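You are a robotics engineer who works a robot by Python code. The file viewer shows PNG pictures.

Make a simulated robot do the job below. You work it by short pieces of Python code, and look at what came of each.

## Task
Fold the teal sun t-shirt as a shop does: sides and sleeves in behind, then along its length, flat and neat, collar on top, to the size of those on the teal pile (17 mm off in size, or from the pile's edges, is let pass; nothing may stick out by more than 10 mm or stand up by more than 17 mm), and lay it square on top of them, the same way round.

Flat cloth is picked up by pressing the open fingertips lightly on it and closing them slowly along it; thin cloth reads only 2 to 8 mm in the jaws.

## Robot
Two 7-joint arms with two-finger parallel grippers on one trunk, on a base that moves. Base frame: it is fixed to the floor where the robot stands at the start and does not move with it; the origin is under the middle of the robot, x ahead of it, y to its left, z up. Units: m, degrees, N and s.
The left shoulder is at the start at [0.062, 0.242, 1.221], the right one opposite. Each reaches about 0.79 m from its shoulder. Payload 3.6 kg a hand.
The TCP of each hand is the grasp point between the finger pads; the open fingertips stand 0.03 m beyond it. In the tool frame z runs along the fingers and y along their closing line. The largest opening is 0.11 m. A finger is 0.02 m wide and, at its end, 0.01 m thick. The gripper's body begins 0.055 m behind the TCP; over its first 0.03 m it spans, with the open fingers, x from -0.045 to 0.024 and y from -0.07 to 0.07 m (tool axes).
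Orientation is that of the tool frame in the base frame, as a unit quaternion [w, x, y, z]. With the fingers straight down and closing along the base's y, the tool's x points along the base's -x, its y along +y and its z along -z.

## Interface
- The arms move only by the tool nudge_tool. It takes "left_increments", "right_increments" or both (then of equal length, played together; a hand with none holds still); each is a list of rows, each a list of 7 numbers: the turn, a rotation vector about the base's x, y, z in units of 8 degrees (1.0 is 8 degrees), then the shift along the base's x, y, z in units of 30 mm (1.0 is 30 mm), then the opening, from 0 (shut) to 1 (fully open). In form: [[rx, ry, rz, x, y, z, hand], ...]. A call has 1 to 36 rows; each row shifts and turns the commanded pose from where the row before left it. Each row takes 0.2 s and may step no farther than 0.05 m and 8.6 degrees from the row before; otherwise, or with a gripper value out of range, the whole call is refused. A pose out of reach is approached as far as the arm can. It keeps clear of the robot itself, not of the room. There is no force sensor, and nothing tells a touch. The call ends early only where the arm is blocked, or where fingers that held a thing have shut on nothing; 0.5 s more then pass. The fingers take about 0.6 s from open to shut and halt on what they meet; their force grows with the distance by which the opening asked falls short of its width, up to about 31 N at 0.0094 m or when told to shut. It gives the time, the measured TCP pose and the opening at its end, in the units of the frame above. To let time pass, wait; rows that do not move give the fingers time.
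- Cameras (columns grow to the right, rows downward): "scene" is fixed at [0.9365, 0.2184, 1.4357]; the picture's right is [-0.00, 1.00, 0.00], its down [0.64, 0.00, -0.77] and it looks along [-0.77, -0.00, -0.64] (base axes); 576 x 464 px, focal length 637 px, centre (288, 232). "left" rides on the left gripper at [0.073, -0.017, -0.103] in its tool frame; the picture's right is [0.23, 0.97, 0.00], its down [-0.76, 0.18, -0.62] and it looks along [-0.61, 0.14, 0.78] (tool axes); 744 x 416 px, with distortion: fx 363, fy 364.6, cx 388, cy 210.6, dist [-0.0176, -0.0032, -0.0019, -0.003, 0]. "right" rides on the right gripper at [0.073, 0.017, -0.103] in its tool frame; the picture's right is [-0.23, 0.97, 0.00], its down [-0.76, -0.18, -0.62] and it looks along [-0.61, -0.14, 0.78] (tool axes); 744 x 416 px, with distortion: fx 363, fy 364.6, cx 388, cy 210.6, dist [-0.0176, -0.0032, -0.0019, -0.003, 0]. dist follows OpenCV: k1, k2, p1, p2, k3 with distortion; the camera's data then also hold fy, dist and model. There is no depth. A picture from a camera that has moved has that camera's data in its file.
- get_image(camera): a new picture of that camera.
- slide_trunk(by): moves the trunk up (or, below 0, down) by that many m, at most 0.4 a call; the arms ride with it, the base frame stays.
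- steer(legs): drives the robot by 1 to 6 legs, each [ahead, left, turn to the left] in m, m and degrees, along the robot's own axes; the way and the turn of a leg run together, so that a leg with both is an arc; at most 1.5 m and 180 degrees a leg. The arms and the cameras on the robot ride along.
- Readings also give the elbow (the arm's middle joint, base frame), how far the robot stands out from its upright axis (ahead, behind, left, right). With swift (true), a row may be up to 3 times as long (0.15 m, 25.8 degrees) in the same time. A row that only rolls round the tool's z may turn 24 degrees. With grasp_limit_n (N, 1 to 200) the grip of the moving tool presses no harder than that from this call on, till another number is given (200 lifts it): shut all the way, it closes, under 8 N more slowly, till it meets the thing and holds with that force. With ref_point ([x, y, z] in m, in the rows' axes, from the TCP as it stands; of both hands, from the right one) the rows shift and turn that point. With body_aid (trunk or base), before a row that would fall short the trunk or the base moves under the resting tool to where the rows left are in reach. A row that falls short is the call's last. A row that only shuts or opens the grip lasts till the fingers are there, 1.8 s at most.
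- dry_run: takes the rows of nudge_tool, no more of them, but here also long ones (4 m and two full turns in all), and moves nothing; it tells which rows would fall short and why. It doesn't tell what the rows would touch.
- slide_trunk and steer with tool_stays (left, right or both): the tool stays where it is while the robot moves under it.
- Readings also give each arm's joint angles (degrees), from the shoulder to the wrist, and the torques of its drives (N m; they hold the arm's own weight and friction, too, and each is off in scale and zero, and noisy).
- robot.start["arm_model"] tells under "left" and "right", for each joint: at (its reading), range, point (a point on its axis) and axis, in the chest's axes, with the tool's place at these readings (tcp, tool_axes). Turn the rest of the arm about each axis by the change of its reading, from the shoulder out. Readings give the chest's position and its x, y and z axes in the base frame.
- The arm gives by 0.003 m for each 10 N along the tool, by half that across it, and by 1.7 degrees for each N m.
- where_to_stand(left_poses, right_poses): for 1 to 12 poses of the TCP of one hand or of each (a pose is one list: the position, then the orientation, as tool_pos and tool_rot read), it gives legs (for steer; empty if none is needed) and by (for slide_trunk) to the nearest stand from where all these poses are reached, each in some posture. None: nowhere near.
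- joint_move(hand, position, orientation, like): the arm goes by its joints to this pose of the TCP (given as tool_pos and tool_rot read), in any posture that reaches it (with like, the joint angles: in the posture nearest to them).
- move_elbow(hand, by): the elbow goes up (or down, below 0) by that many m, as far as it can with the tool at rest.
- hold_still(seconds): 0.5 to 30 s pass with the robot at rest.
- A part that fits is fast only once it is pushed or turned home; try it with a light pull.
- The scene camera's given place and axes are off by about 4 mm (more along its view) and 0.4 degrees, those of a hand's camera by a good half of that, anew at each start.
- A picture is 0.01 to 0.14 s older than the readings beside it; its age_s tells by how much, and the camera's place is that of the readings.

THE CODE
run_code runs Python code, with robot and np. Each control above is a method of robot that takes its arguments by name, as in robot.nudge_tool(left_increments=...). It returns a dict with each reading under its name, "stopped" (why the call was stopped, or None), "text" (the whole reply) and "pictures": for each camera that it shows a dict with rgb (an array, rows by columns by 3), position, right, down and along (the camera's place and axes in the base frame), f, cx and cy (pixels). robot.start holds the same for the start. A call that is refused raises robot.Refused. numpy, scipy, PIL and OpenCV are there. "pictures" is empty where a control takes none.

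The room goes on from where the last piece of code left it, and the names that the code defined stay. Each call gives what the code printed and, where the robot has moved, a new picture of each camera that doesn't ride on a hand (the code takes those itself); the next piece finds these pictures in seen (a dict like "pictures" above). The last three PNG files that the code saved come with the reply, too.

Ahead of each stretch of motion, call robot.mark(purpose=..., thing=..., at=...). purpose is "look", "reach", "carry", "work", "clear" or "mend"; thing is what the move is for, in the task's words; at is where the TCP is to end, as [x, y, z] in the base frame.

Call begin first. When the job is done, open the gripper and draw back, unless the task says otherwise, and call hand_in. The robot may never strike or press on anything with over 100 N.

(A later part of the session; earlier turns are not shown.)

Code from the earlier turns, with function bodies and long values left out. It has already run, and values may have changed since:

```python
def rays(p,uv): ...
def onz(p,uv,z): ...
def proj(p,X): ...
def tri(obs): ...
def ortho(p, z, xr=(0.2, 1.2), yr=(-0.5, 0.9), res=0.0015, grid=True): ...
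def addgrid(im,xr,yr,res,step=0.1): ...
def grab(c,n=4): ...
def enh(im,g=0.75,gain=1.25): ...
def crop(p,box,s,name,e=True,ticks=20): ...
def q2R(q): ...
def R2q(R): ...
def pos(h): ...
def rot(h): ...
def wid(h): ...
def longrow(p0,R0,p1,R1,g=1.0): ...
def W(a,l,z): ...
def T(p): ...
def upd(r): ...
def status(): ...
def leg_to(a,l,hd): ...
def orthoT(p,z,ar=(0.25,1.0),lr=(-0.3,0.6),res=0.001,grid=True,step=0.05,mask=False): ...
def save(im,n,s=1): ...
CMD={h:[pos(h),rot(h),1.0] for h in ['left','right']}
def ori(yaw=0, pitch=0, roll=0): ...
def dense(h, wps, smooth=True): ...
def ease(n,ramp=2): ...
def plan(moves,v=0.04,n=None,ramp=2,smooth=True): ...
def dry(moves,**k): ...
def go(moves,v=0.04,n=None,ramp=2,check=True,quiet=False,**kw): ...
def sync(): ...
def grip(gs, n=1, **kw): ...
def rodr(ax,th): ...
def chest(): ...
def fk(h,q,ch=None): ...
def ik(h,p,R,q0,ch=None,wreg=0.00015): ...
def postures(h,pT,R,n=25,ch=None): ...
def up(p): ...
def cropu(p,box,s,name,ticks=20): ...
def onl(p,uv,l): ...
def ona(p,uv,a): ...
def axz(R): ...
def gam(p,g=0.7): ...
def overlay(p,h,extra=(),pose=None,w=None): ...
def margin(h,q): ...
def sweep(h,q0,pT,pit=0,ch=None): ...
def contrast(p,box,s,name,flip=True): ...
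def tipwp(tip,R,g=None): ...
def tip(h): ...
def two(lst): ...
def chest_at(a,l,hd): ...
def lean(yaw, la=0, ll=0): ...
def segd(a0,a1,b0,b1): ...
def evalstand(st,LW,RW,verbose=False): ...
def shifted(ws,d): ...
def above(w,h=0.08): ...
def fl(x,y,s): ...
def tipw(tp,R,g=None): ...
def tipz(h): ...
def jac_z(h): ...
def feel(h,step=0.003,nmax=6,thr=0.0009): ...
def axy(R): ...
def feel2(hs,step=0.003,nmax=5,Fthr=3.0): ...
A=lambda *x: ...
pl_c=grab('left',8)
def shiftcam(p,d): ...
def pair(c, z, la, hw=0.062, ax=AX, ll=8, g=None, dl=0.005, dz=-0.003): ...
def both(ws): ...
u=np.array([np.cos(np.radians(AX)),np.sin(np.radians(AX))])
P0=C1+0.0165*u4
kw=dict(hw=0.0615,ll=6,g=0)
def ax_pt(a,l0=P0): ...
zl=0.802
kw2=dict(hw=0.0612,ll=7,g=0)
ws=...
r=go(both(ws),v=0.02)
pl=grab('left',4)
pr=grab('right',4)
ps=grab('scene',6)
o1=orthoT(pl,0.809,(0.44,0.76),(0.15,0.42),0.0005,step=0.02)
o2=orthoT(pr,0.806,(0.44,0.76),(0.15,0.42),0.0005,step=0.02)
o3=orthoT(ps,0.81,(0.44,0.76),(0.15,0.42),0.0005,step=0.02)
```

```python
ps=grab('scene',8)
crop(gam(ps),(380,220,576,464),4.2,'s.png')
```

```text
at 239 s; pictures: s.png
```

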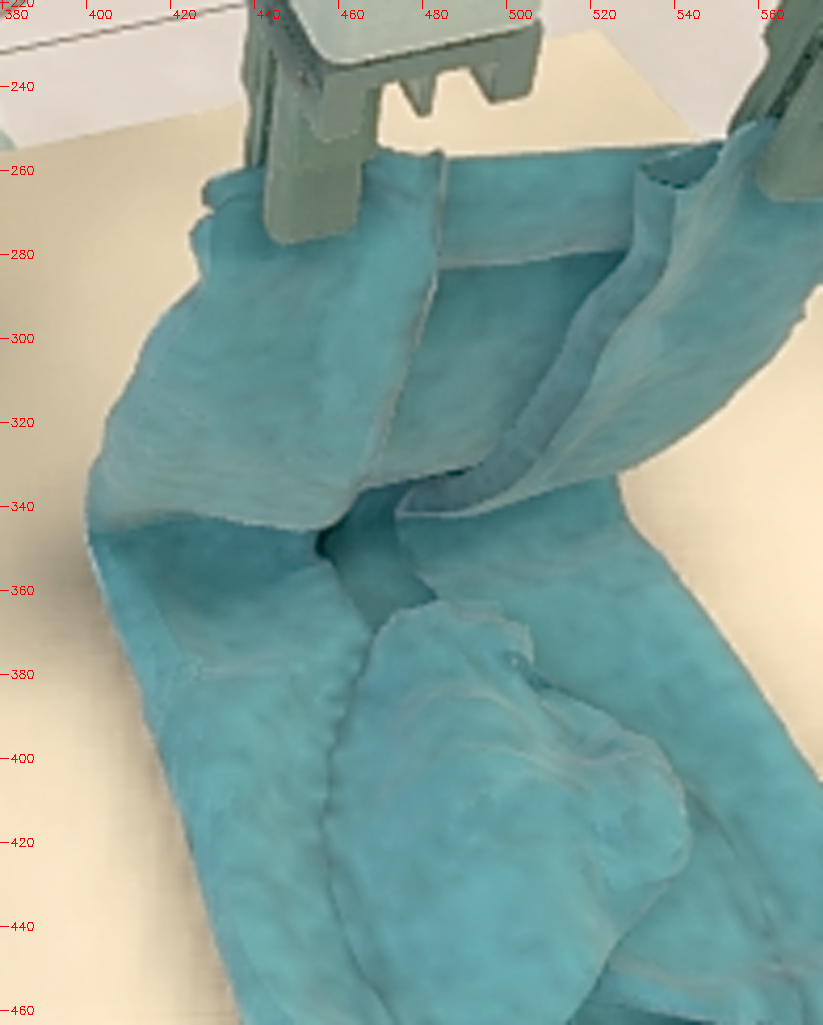

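```python
AX=-7.3;u=np.array([np.cos(np.radians(AX)),np.sin(np.radians(AX))]);P1=np.array([0.686,0.2705])
kw2=dict(hw=0.0612,ll=7,g=0,ax=-7.3)
ws=[pair(ax_pt(0.545,P1),zl+0.215,0,**kw2),pair(ax_pt(0.565,P1),zl+0.222,0,**kw2),pair(ax_pt(0.61,P1),zl+0.20,-3,**kw2),pair(ax_pt(0.648,P1),zl+0.158,-6,**kw2)]
robot.mark(purpose='mend',thing='teal sun t-shirt, lengthwise fold',at=W(*ws[-1][0][0]).tolist())
r=go(both(ws),v=0.016)
pl=grab('left',4);pr=grab('right',4);ps=grab('scene',6)
save(up(pr),'r.png',1.3);crop(gam(ps),(380,220,576,464),4.2,'s.png')
o1=orthoT(pl,0.809,(0.44,0.78),(0.15,0.42),0.0005,step=0.02);o2=orthoT(pr,0.806,(0.44,0.78),(0.15,0.42),0.0005,step=0.02);o3=orthoT(ps,0.81,(0.44,0.78),(0.15,0.42),0.0005,step=0.02)
save(np.hstack([o1,o2,o3]),'o.png',0.95)
```

```text
dry 13 rows: every row is in reach
left err mm [ 0.1  0.3 -0.7] deg 0.3
right err mm [ 0.1  0.4 -0. ] deg 0.1
left T [0.6594 0.3396 0.9889] w 0.0032 z [-0.11 -0.11 -0.99] y [ 0.99 -0.13 -0.1 ] q [103.9, 13.8, -78.2, 64.0, 138.9, -125.5, -1.5] elb [0.48 0.56 1.12]
right T [0.643  0.2161 0.9866] w 0.0039 z [-0.09  0.13 -0.99] y [-0.99  0.12  0.1 ] q [103.4, 15.0, -78.6, 70.9, 136.5, -120.6, 15.5] elb [ 0.47 -0.03  1.12]
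base [0.069 0.268] -0.1 chest [0.147 0.269 1.115] trunk [-0.227, 0.536] stopped None t 241.6
at 242 s; pictures: scene, r.png, s.png, o.png
```

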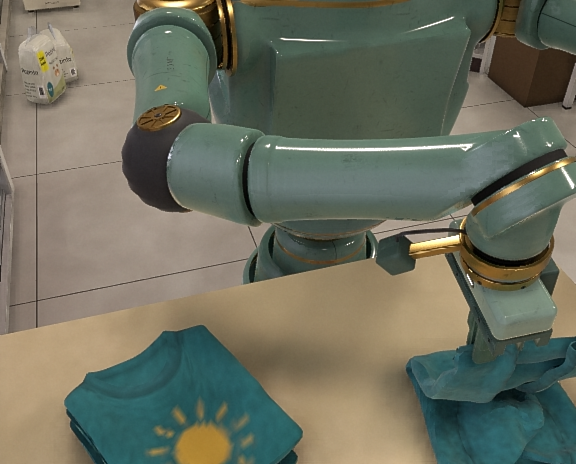

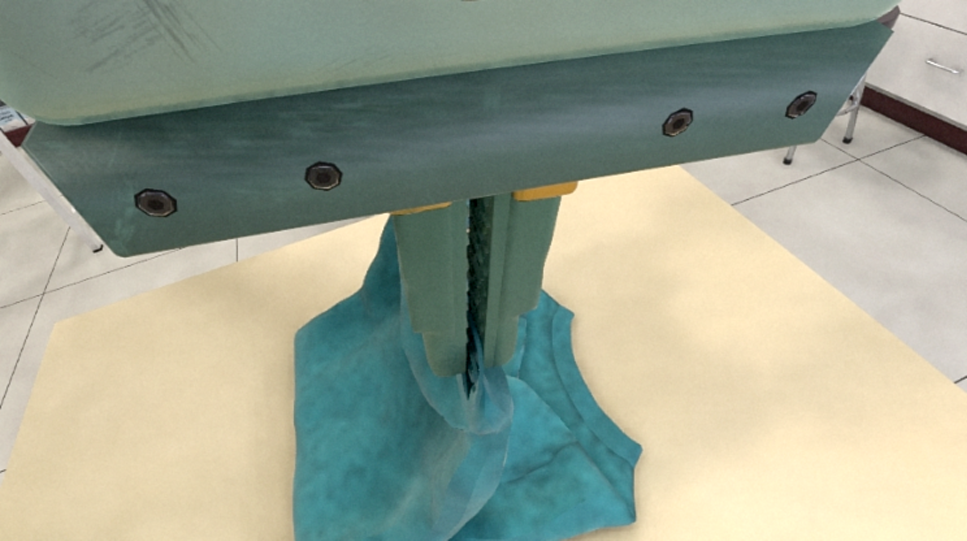

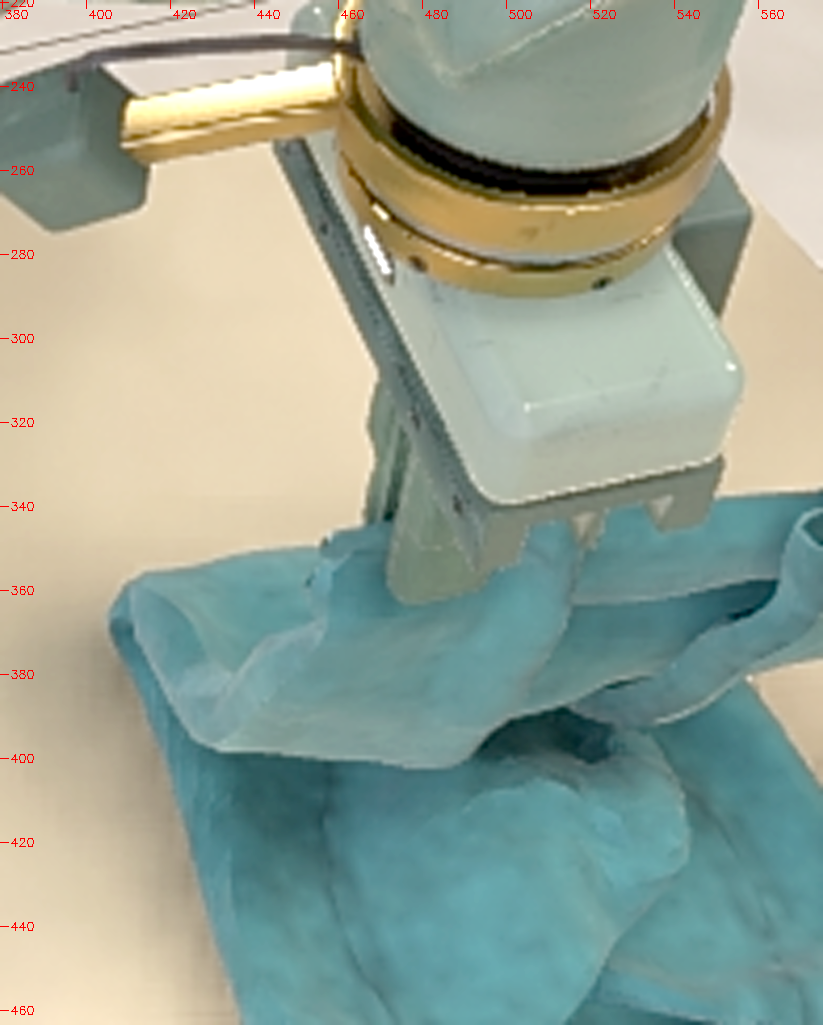

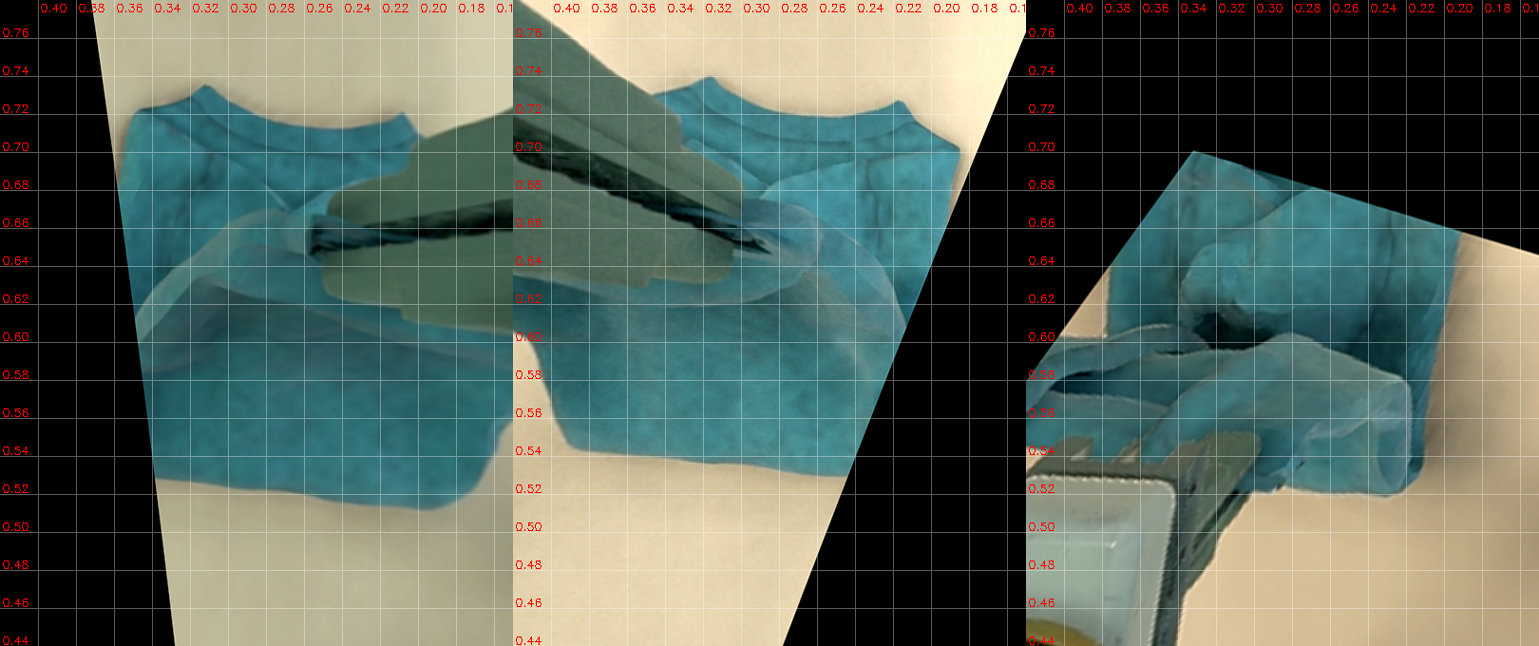

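```python
ws=[pair(ax_pt(0.615,P1),zl+0.158,-4,**kw2),pair(ax_pt(0.595,P1),zl+0.152,-4,**kw2)]
robot.mark(purpose='mend',thing='teal sun t-shirt, lengthwise fold',at=W(*ws[-1][0][0]).tolist())
r=go(both(ws),v=0.014)
def views(al=(0.46,0.78),zs=0.81):
    global pl,pr,ps
    pl=grab('left',4);pr=grab('right',4);ps=grab('scene',6)
    o1=orthoT(pl,0.809,al,(0.15,0.42),0.0005,step=0.02);o2=orthoT(pr,0.806,al,(0.15,0.42),0.0005,step=0.02);o3=orthoT(ps,zs,al,(0.15,0.42),0.0005,step=0.02)
    save(np.hstack([o1,o2,o3]),'o.png',0.95)
views();save(up(pr),'r.png',1.3);crop(gam(ps),(380,220,576,464),4.2,'s.png')
print(T(pl['position']),T(pr['position']))
```

```text
dry 6 rows: every row is in reach
left err mm [-0.6 -0.2 -0.1] deg 0.3
right err mm [ 0.6  0.3 -0.2] deg 0.1
left T [0.6047 0.346  0.9836] w 0.0032 z [-0.09 -0.11 -0.99] y [ 0.99 -0.13 -0.07] q [103.1, 22.8, -79.2, 85.6, 137.9, -120.3, 7.8] elb [0.46 0.61 1.12]
right T [0.5894 0.2228 0.9805] w 0.0039 z [-0.05  0.13 -0.99] y [-0.99  0.12  0.07] q [103.4, 20.4, -80.3, 88.8, 134.6, -115.7, 25.0] elb [ 0.47 -0.05  1.12]
base [0.069 0.268] -0.1 chest [0.147 0.269 1.115] trunk [-0.227, 0.536] stopped None t 243.4
[0.60600954 0.43096021 1.0782    ] [0.56879943 0.14098244 1.0741    ]
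at 244 s; pictures: scene, o.png, r.png, s.png
```

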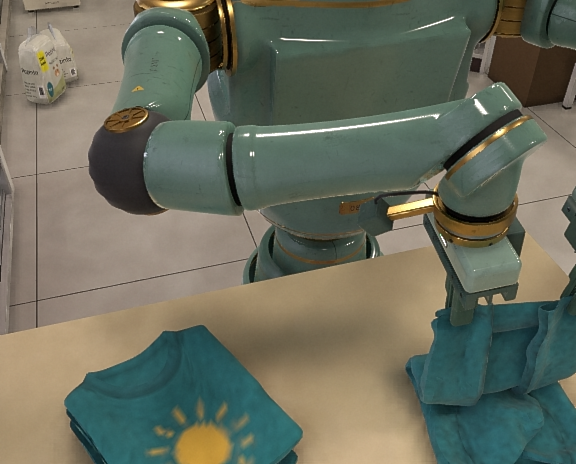

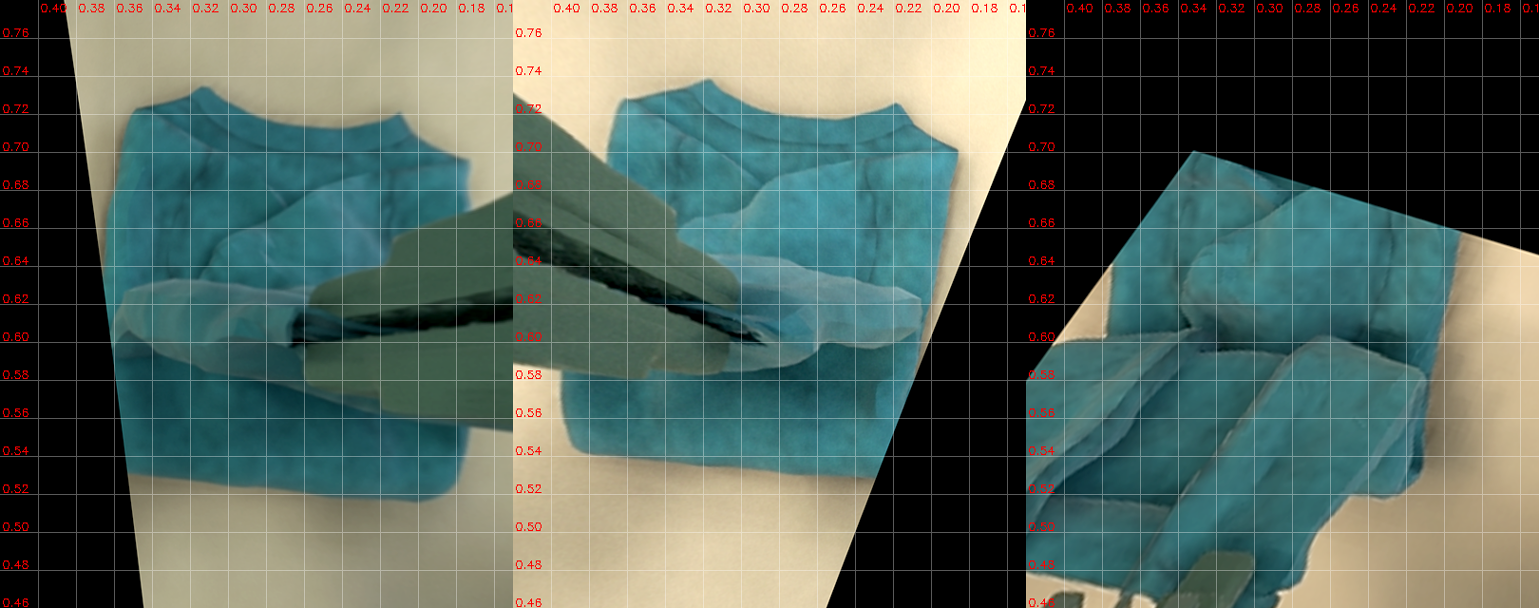

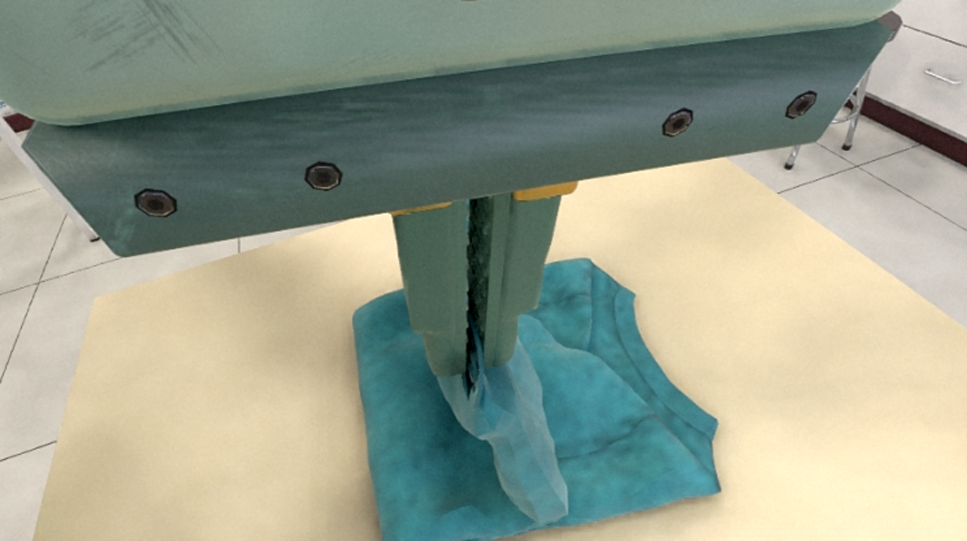

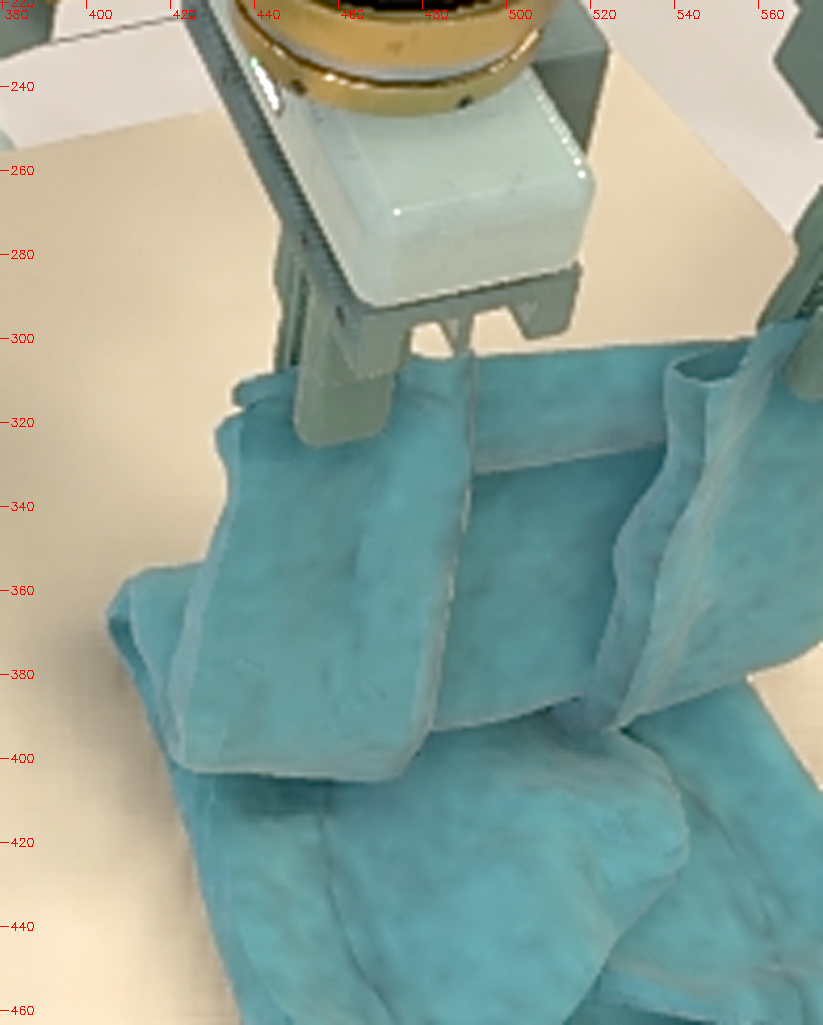

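```python
ws=[pair(ax_pt(0.575,P1),zl+0.198,-2,**kw2),pair(ax_pt(0.525,P1),zl+0.217,2,**kw2),pair(ax_pt(0.47,P1),zl+0.208,5,**kw2),pair(ax_pt(0.445,P1),zl+0.188,6,**kw2)]
robot.mark(purpose='mend',thing='teal sun t-shirt, lengthwise fold',at=W(*ws[-1][0][0]).tolist())
r=go(both(ws),v=0.02)
views();save(up(pr),'r.png',1.3);crop(gam(ps),(380,150,576,464),3.2,'s.png')
```

```text
dry 12 rows: every row is in reach
left err mm [-0.3  0.5 -0.5] deg 0.2
right err mm [-0.1  0.2  0.4] deg 0.4
left T [0.4499 0.3666 1.0191] w 0.0032 z [ 0.09 -0.13 -0.99] y [ 0.99 -0.12  0.1 ] q [111.3, 37.2, -78.1, 129.8, 137.1, -111.4, 33.2] elb [0.43 0.68 1.16]
right T [0.4336 0.2426 1.017 ] w 0.0039 z [ 0.11  0.11 -0.99] y [-0.99  0.13 -0.1 ] q [116.1, 22.2, -82.8, 125.6, 133.1, -106.6, 55.6] elb [ 0.46 -0.06  1.18]
base [0.069 0.268] -0.1 chest [0.147 0.269 1.114] trunk [-0.227, 0.536] stopped None t 246.6
at 247 s; pictures: scene, o.png, r.png, s.png
```

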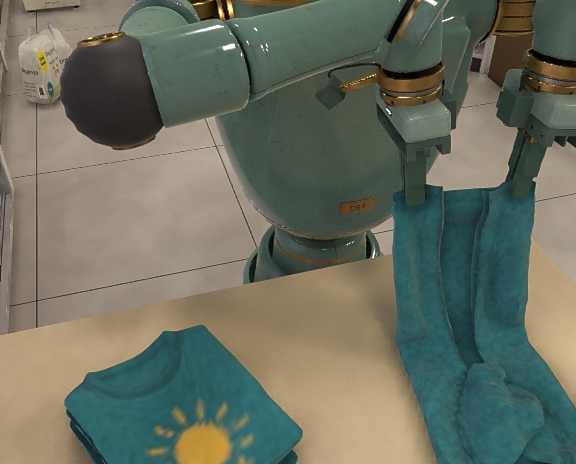

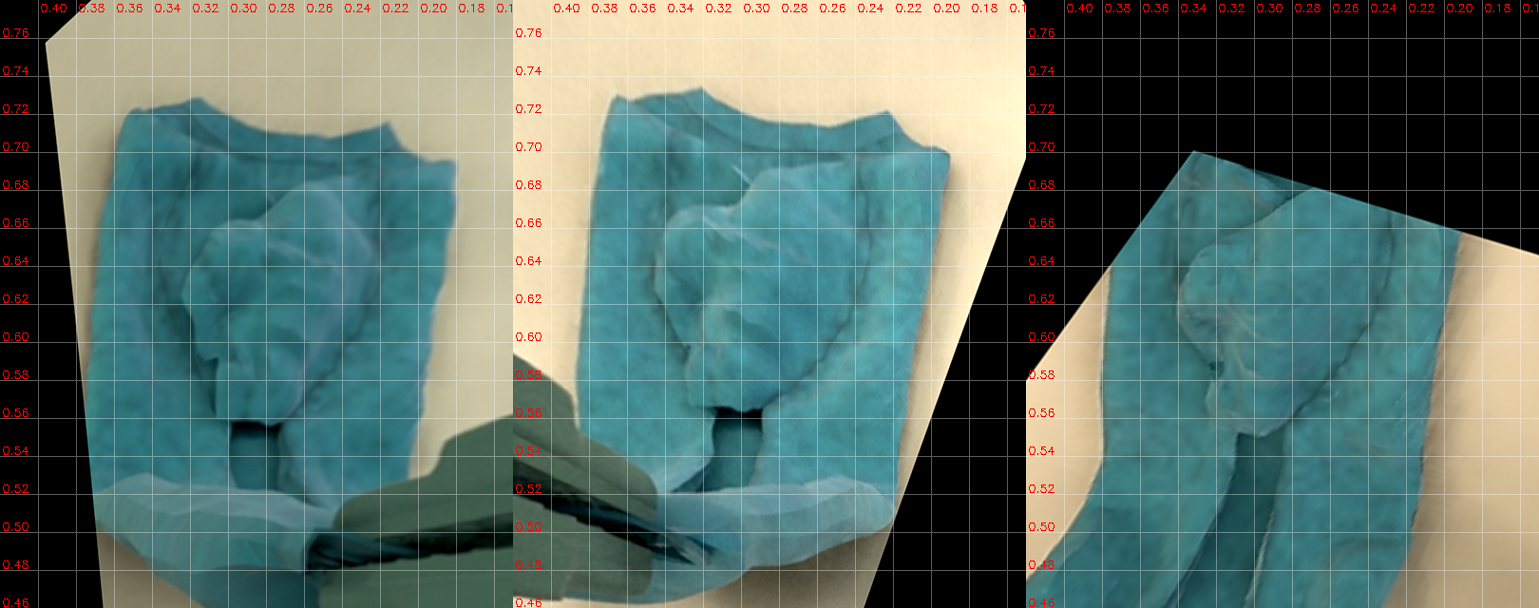

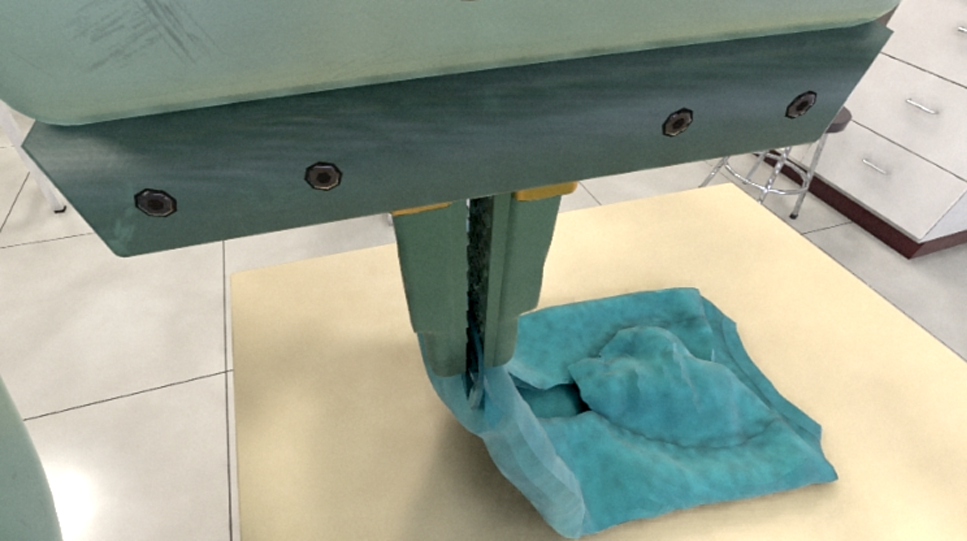

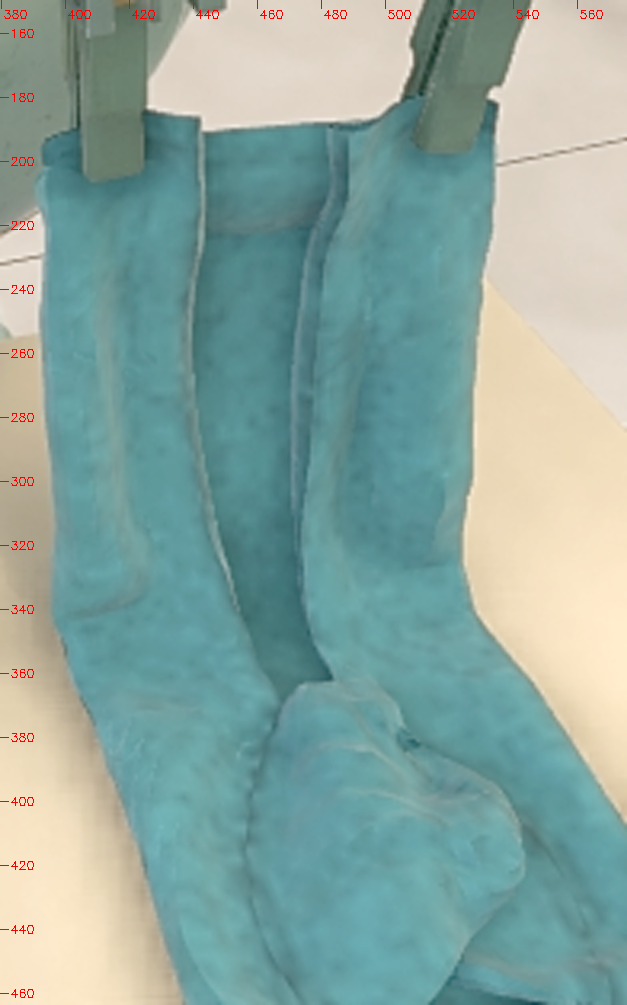

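```python
ws=[pair(ax_pt(0.495,P1),zl+0.203,3,**kw2),pair(ax_pt(0.548,P1),zl+0.207,0,**kw2),pair(ax_pt(0.588,P1),zl+0.188,-3,**kw2),pair(ax_pt(0.618,P1),zl+0.153,-5,**kw2)]
robot.mark(purpose='work',thing='teal sun t-shirt, lengthwise fold',at=W(*ws[-1][0][0]).tolist())
r=go(both(ws),v=0.017)
views();save(up(pr),'r.png',1.3);crop(gam(ps),(380,220,576,464),4.2,'s.png')
```

```text
dry 14 rows: every row is in reach
left err mm [ 0.2  0.2 -0.2] deg 0.3
right err mm [-0.3  0.3 -0.5] deg 0.3
left T [0.629  0.3434 0.9845] w 0.0032 z [-0.1  -0.11 -0.99] y [ 0.99 -0.14 -0.08] q [103.1, 19.1, -78.8, 76.6, 138.4, -122.7, 3.8] elb [0.47 0.59 1.12]
right T [0.612  0.2199 0.9812] w 0.0039 z [-0.07  0.13 -0.99] y [-0.99  0.12  0.08] q [103.6, 18.6, -80.4, 81.9, 135.1, -116.7, 20.5] elb [ 0.47 -0.05  1.12]
base [0.069 0.268] -0.1 chest [0.147 0.269 1.115] trunk [-0.227, 0.536] stopped None t 250.4
at 251 s; pictures: scene, o.png, r.png, s.png
```

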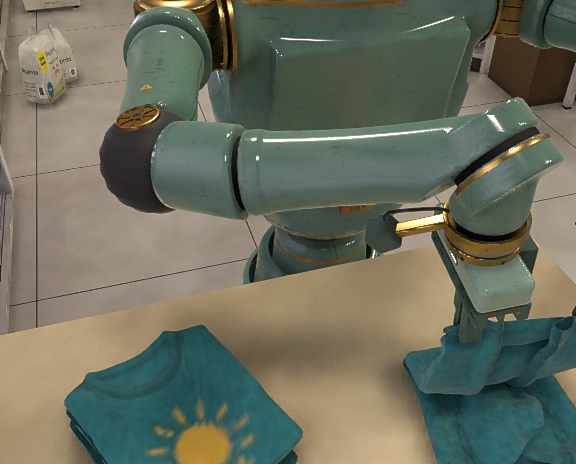

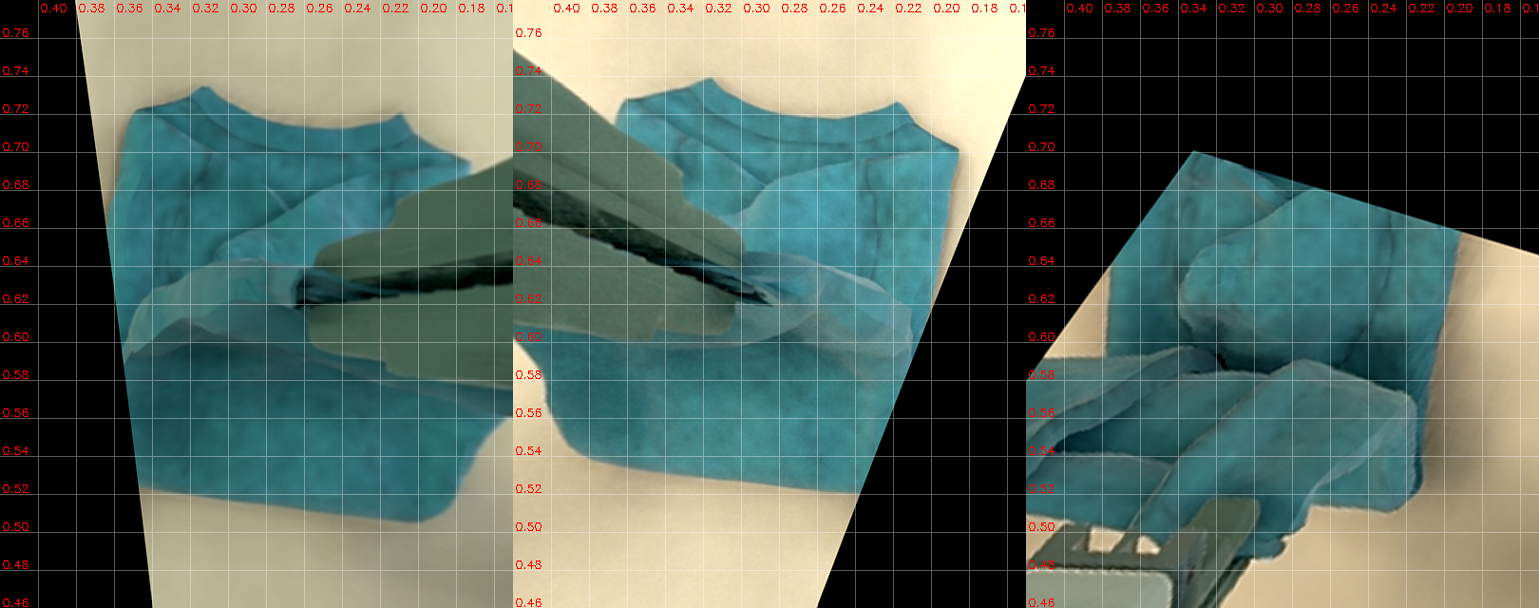

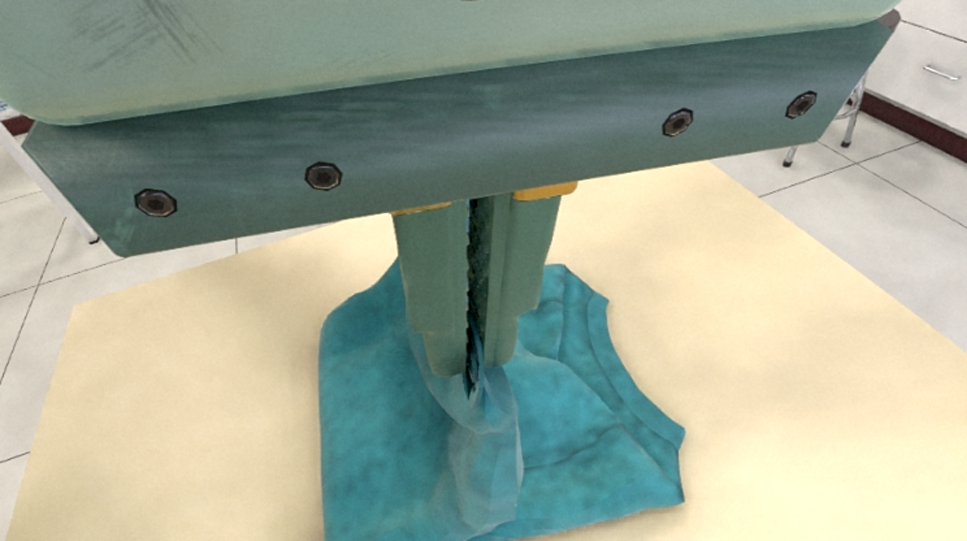

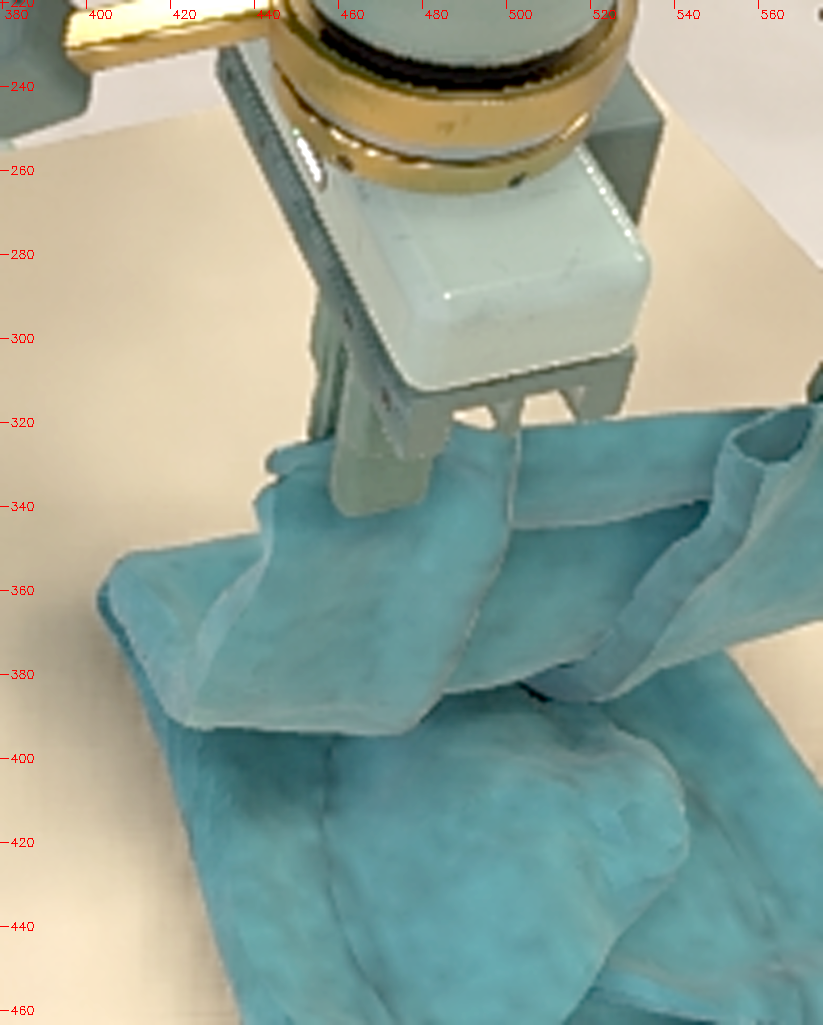

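```python
ws=[pair(ax_pt(0.648,P1),zl+0.115,-6,**kw2),pair(ax_pt(0.672,P1),zl+0.075,-6,**kw2),pair(ax_pt(0.685,P1),zl+0.042,-5,**kw2),pair(ax_pt(0.688,P1),zl+0.024,-4,**kw2)]
robot.mark(purpose='work',thing='teal sun t-shirt, lengthwise fold',at=W(*ws[-1][0][0]).tolist())
r=go(both(ws),v=0.015)
views(zs=0.825);save(up(pr),'r.png',1.3);save(up(gam(pl)),'l.png',1.3)
```

```text
dry 12 rows: every row is in reach
left err mm [-0.4  0.2 -0. ] deg 0.2
right err mm [ 0.   0.2 -0. ] deg 0.4
left T [0.6979 0.3345 0.8557] w 0.0032 z [-0.08 -0.11 -0.99] y [ 0.99 -0.13 -0.07] q [89.9, 6.4, -75.4, 47.7, 115.4, -110.1, -22.0] elb [0.47 0.52 1.05]
right T [0.6818 0.2108 0.8527] w 0.0039 z [-0.06  0.13 -0.99] y [-0.99  0.12  0.07] q [89.3, 10.2, -77.7, 57.4, 115.1, -106.9, -3.3] elb [ 0.47 -0.    1.04]
base [0.069 0.268] -0.1 chest [0.147 0.269 1.115] trunk [-0.227, 0.536] stopped None t 253.4
at 256 s; pictures: scene, o.png, r.png, l.png
```

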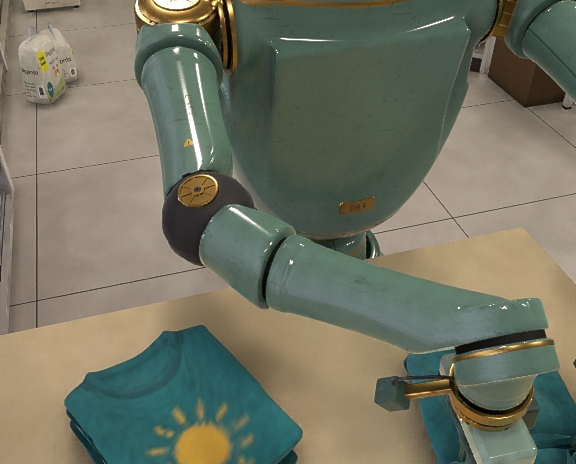

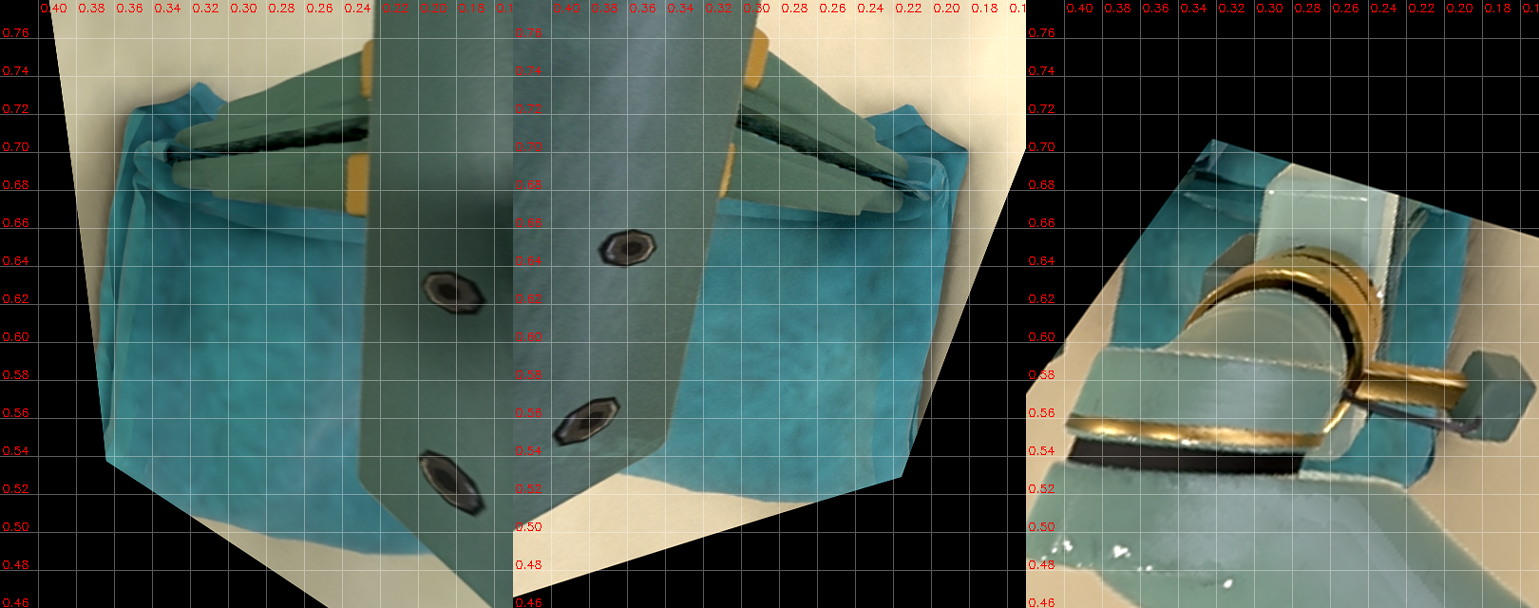

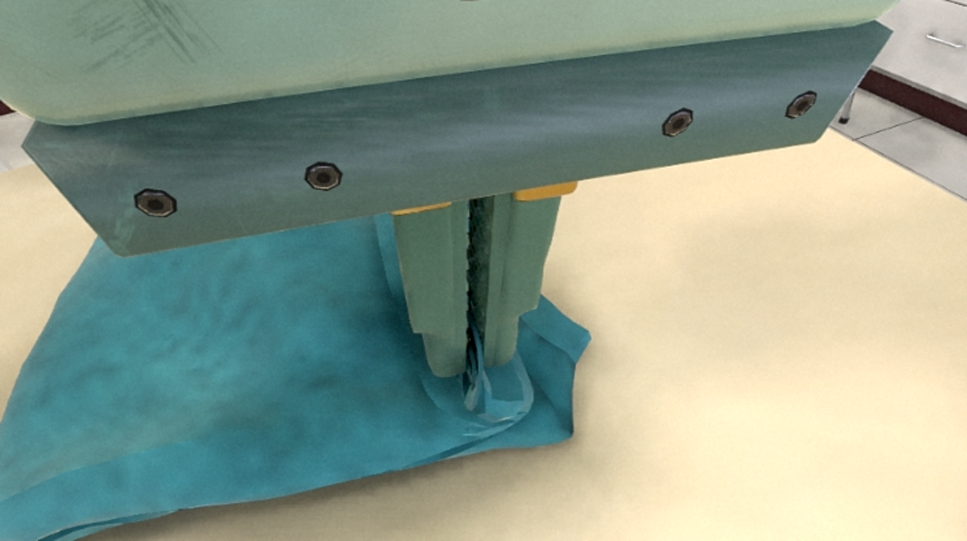

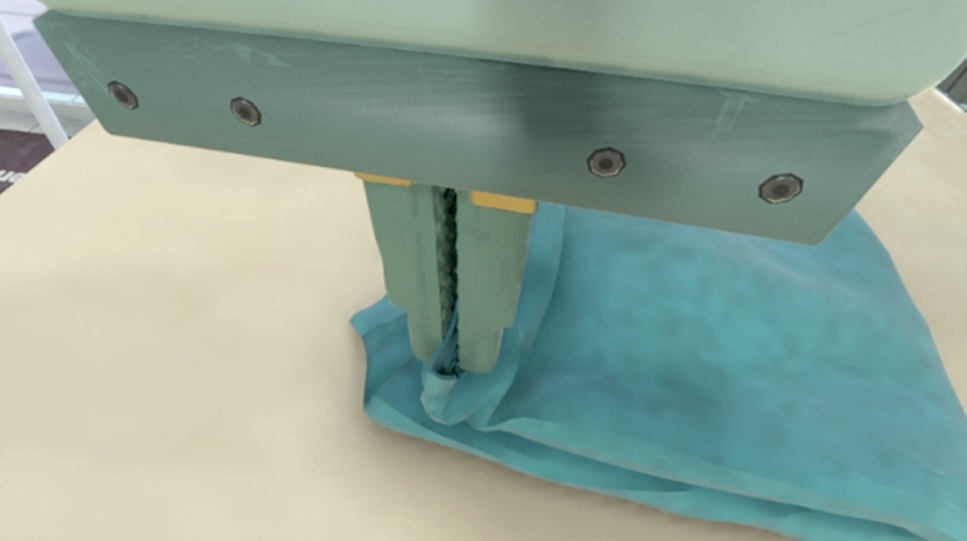

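```python
kw3=dict(hw=0.0625,ll=8,ax=-7.3)
P2=np.array([0.686,0.271])
ws=[pair(ax_pt(0.694,P2),zl+0.024,-4,g=0,**kw2_) for kw2_ in [dict(hw=0.0612,ll=7,ax=-7.3)]]
robot.mark(purpose='work',thing='teal sun t-shirt, lengthwise fold',at=W(*ws[-1][0][0]).tolist())
r=go(both(ws),n=2,ramp=0,quiet=True)
ws=[pair(ax_pt(0.703,P2),zl+0.029,-5,g=0.2,**kw3),pair(ax_pt(0.707,P2),zl+0.046,-6,g=0.42,**kw3)]
robot.mark(purpose='clear',thing='teal sun t-shirt, hem',at=W(*ws[-1][0][0]).tolist())
r=go(both(ws),n=5,ramp=0)
views(zs=0.825);cropu(pr,(180,20,560,270),2.8,'r.png');cropu(gam(pl),(200,20,580,270),2.8,'l.png')
```

```text
dry 2 rows: every row is in reach
dry 5 rows: every row is in reach
left err mm [-0.   0.5  0.2] deg 0.2
right err mm [-0.2  0.1  0.4] deg 0.3
left T [0.7185 0.3345 0.8777] w 0.0462 z [-0.12 -0.13 -0.99] y [ 0.99 -0.13 -0.1 ] q [93.9, -1.5, -72.5, 29.2, 117.3, -113.8, -30.2] elb [0.47 0.48 1.07]
right T [0.7014 0.2069 0.8749] w 0.0458 z [-0.08  0.15 -0.98] y [-0.99  0.12  0.1 ] q [91.8, 6.8, -75.3, 47.5, 118.4, -110.2, -8.0] elb [0.47 0.02 1.06]
base [0.069 0.268] -0.1 chest [0.147 0.269 1.115] trunk [-0.227, 0.536] stopped None t 258.6
at 259 s; pictures: scene, o.png, r.png, l.png
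```

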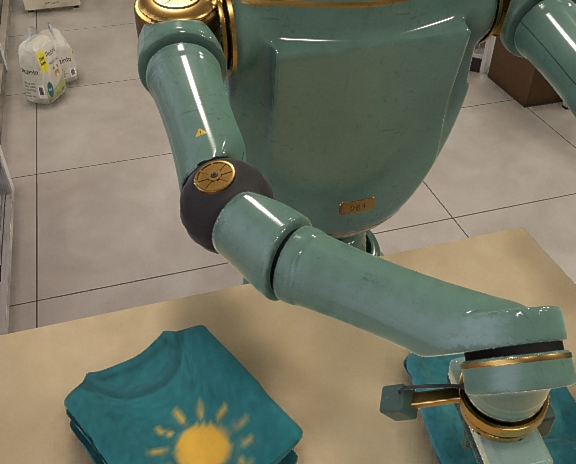

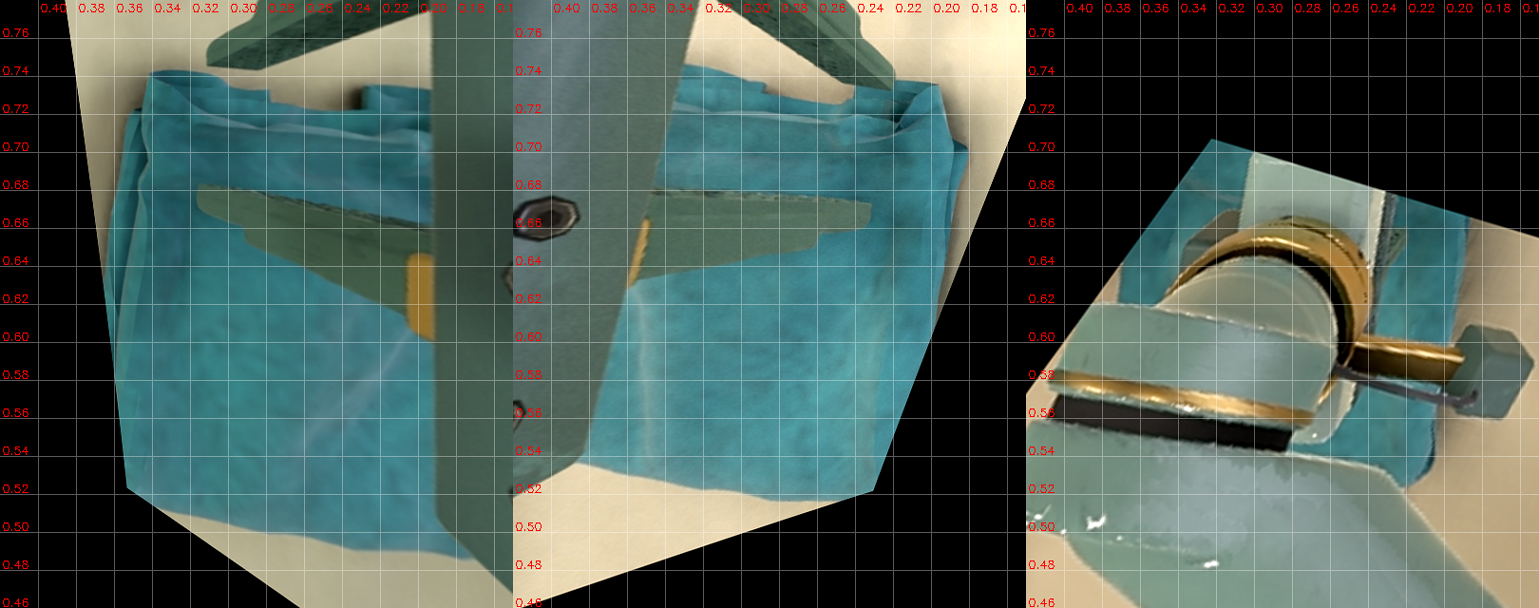

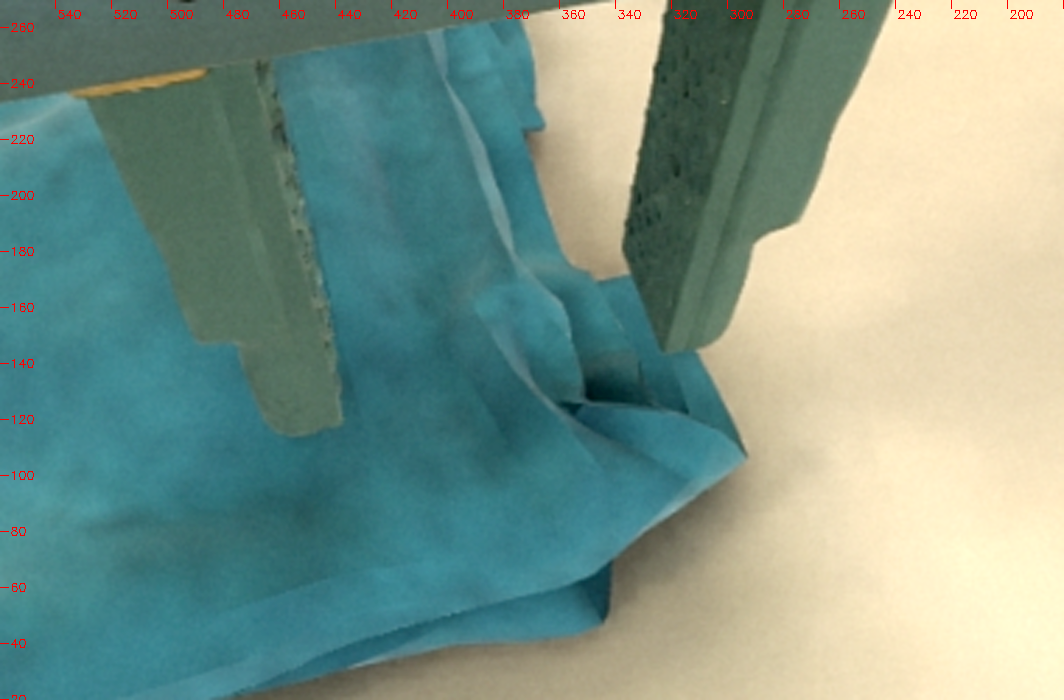

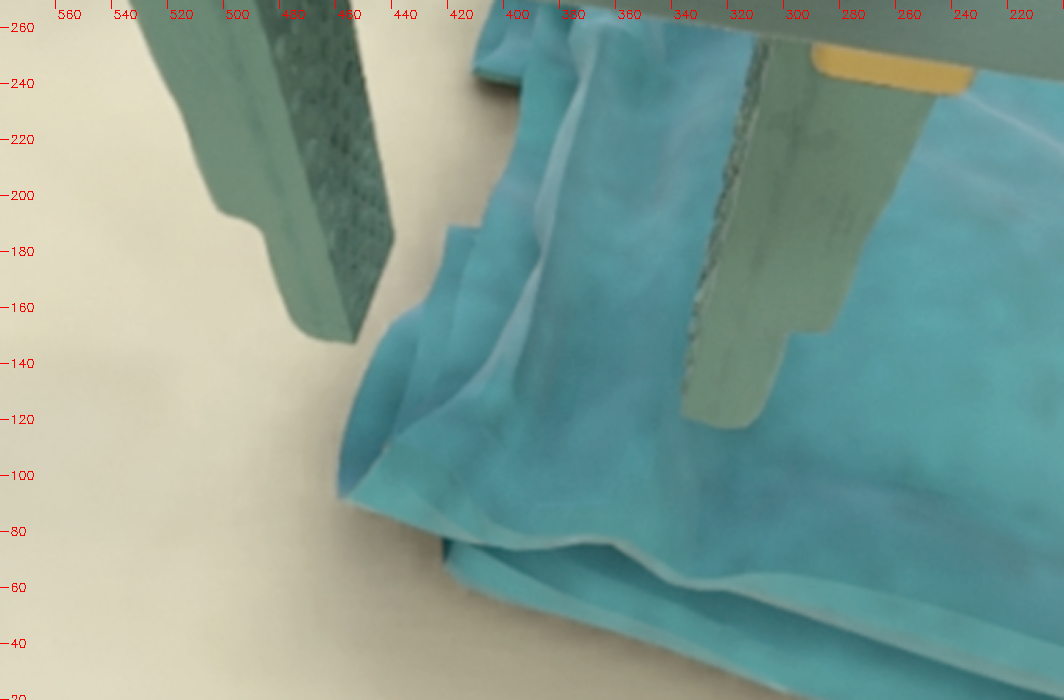

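```python
pl_d,pr_d,ps_d=pl,pr,ps
tgt=W(0.45,-0.10,0.835)
def allpics():
    out={}
    for k,v in list(globals().items()):
        if isinstance(v,dict):
            if 'rgb' in v and 'position' in v: out[k]=v
            elif 'pictures' in v and isinstance(v['pictures'],dict):
                for c,p in v['pictures'].items(): out[k+'.'+c]=p
            else:
                for c,p in v.items():
                    if isinstance(p,dict) and 'rgb' in p: out[k+'.'+str(c)]=p
    for c,p in robot.start['pictures'].items(): out['start.'+c]=p
    return out
PP=allpics()
for k,p in PP.items():
    uv,d,r2=proj(p,tgt);H,Wd=p['rgb'].shape[:2]
    if d[0]>0 and 0<uv[0,0]<Wd and 0<uv[0,1]<H and Wd>600: print(k,T(p['position']).round(3),uv[0].round(),d[0].round(2))
print(len(PP))
```

```text
P.left [0.358 0.247 1.268] [92. 57.] 0.41
P.right [ 0.218 -0.019  1.213] [429. 173.] 0.45
S.right [ 0.218 -0.019  1.213] [429. 173.] 0.45
S.left [0.358 0.247 1.268] [92. 57.] 0.41
pl [0.722 0.421 0.97 ] [159. 381.] 0.47
P7.left [0.472 0.451 1.392] [329.  35.] 0.7
P8.left [0.472 0.451 1.392] [329.  35.] 0.7
P14.right [0.465 0.112 1.108] [79.  2.] 0.24
P17.left [0.648 0.389 0.983] [187. 325.] 0.46
pl_c [0.608 0.441 1.009] [ 27. 231.] 0.42
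pl_d [0.722 0.421 0.97 ] [159. 381.] 0.47
start.right [ 0.218 -0.019  1.213] [429. 173.] 0.45
start.left [0.358 0.247 1.268] [92. 57.] 0.41
74
at 259 s; pictures: none, as the robot has not moved
```

```python
cropu(PP['start.right'],(290,100,540,300),4.2,'a.png')
cropu(gam(pl_c),(0,150,220,300),5,'b.png')
cropu(PP['start.left'],(0,0,200,200),4.5,'c.png')
```

```text
at 259 s; pictures: a.png, b.png, c.png
```

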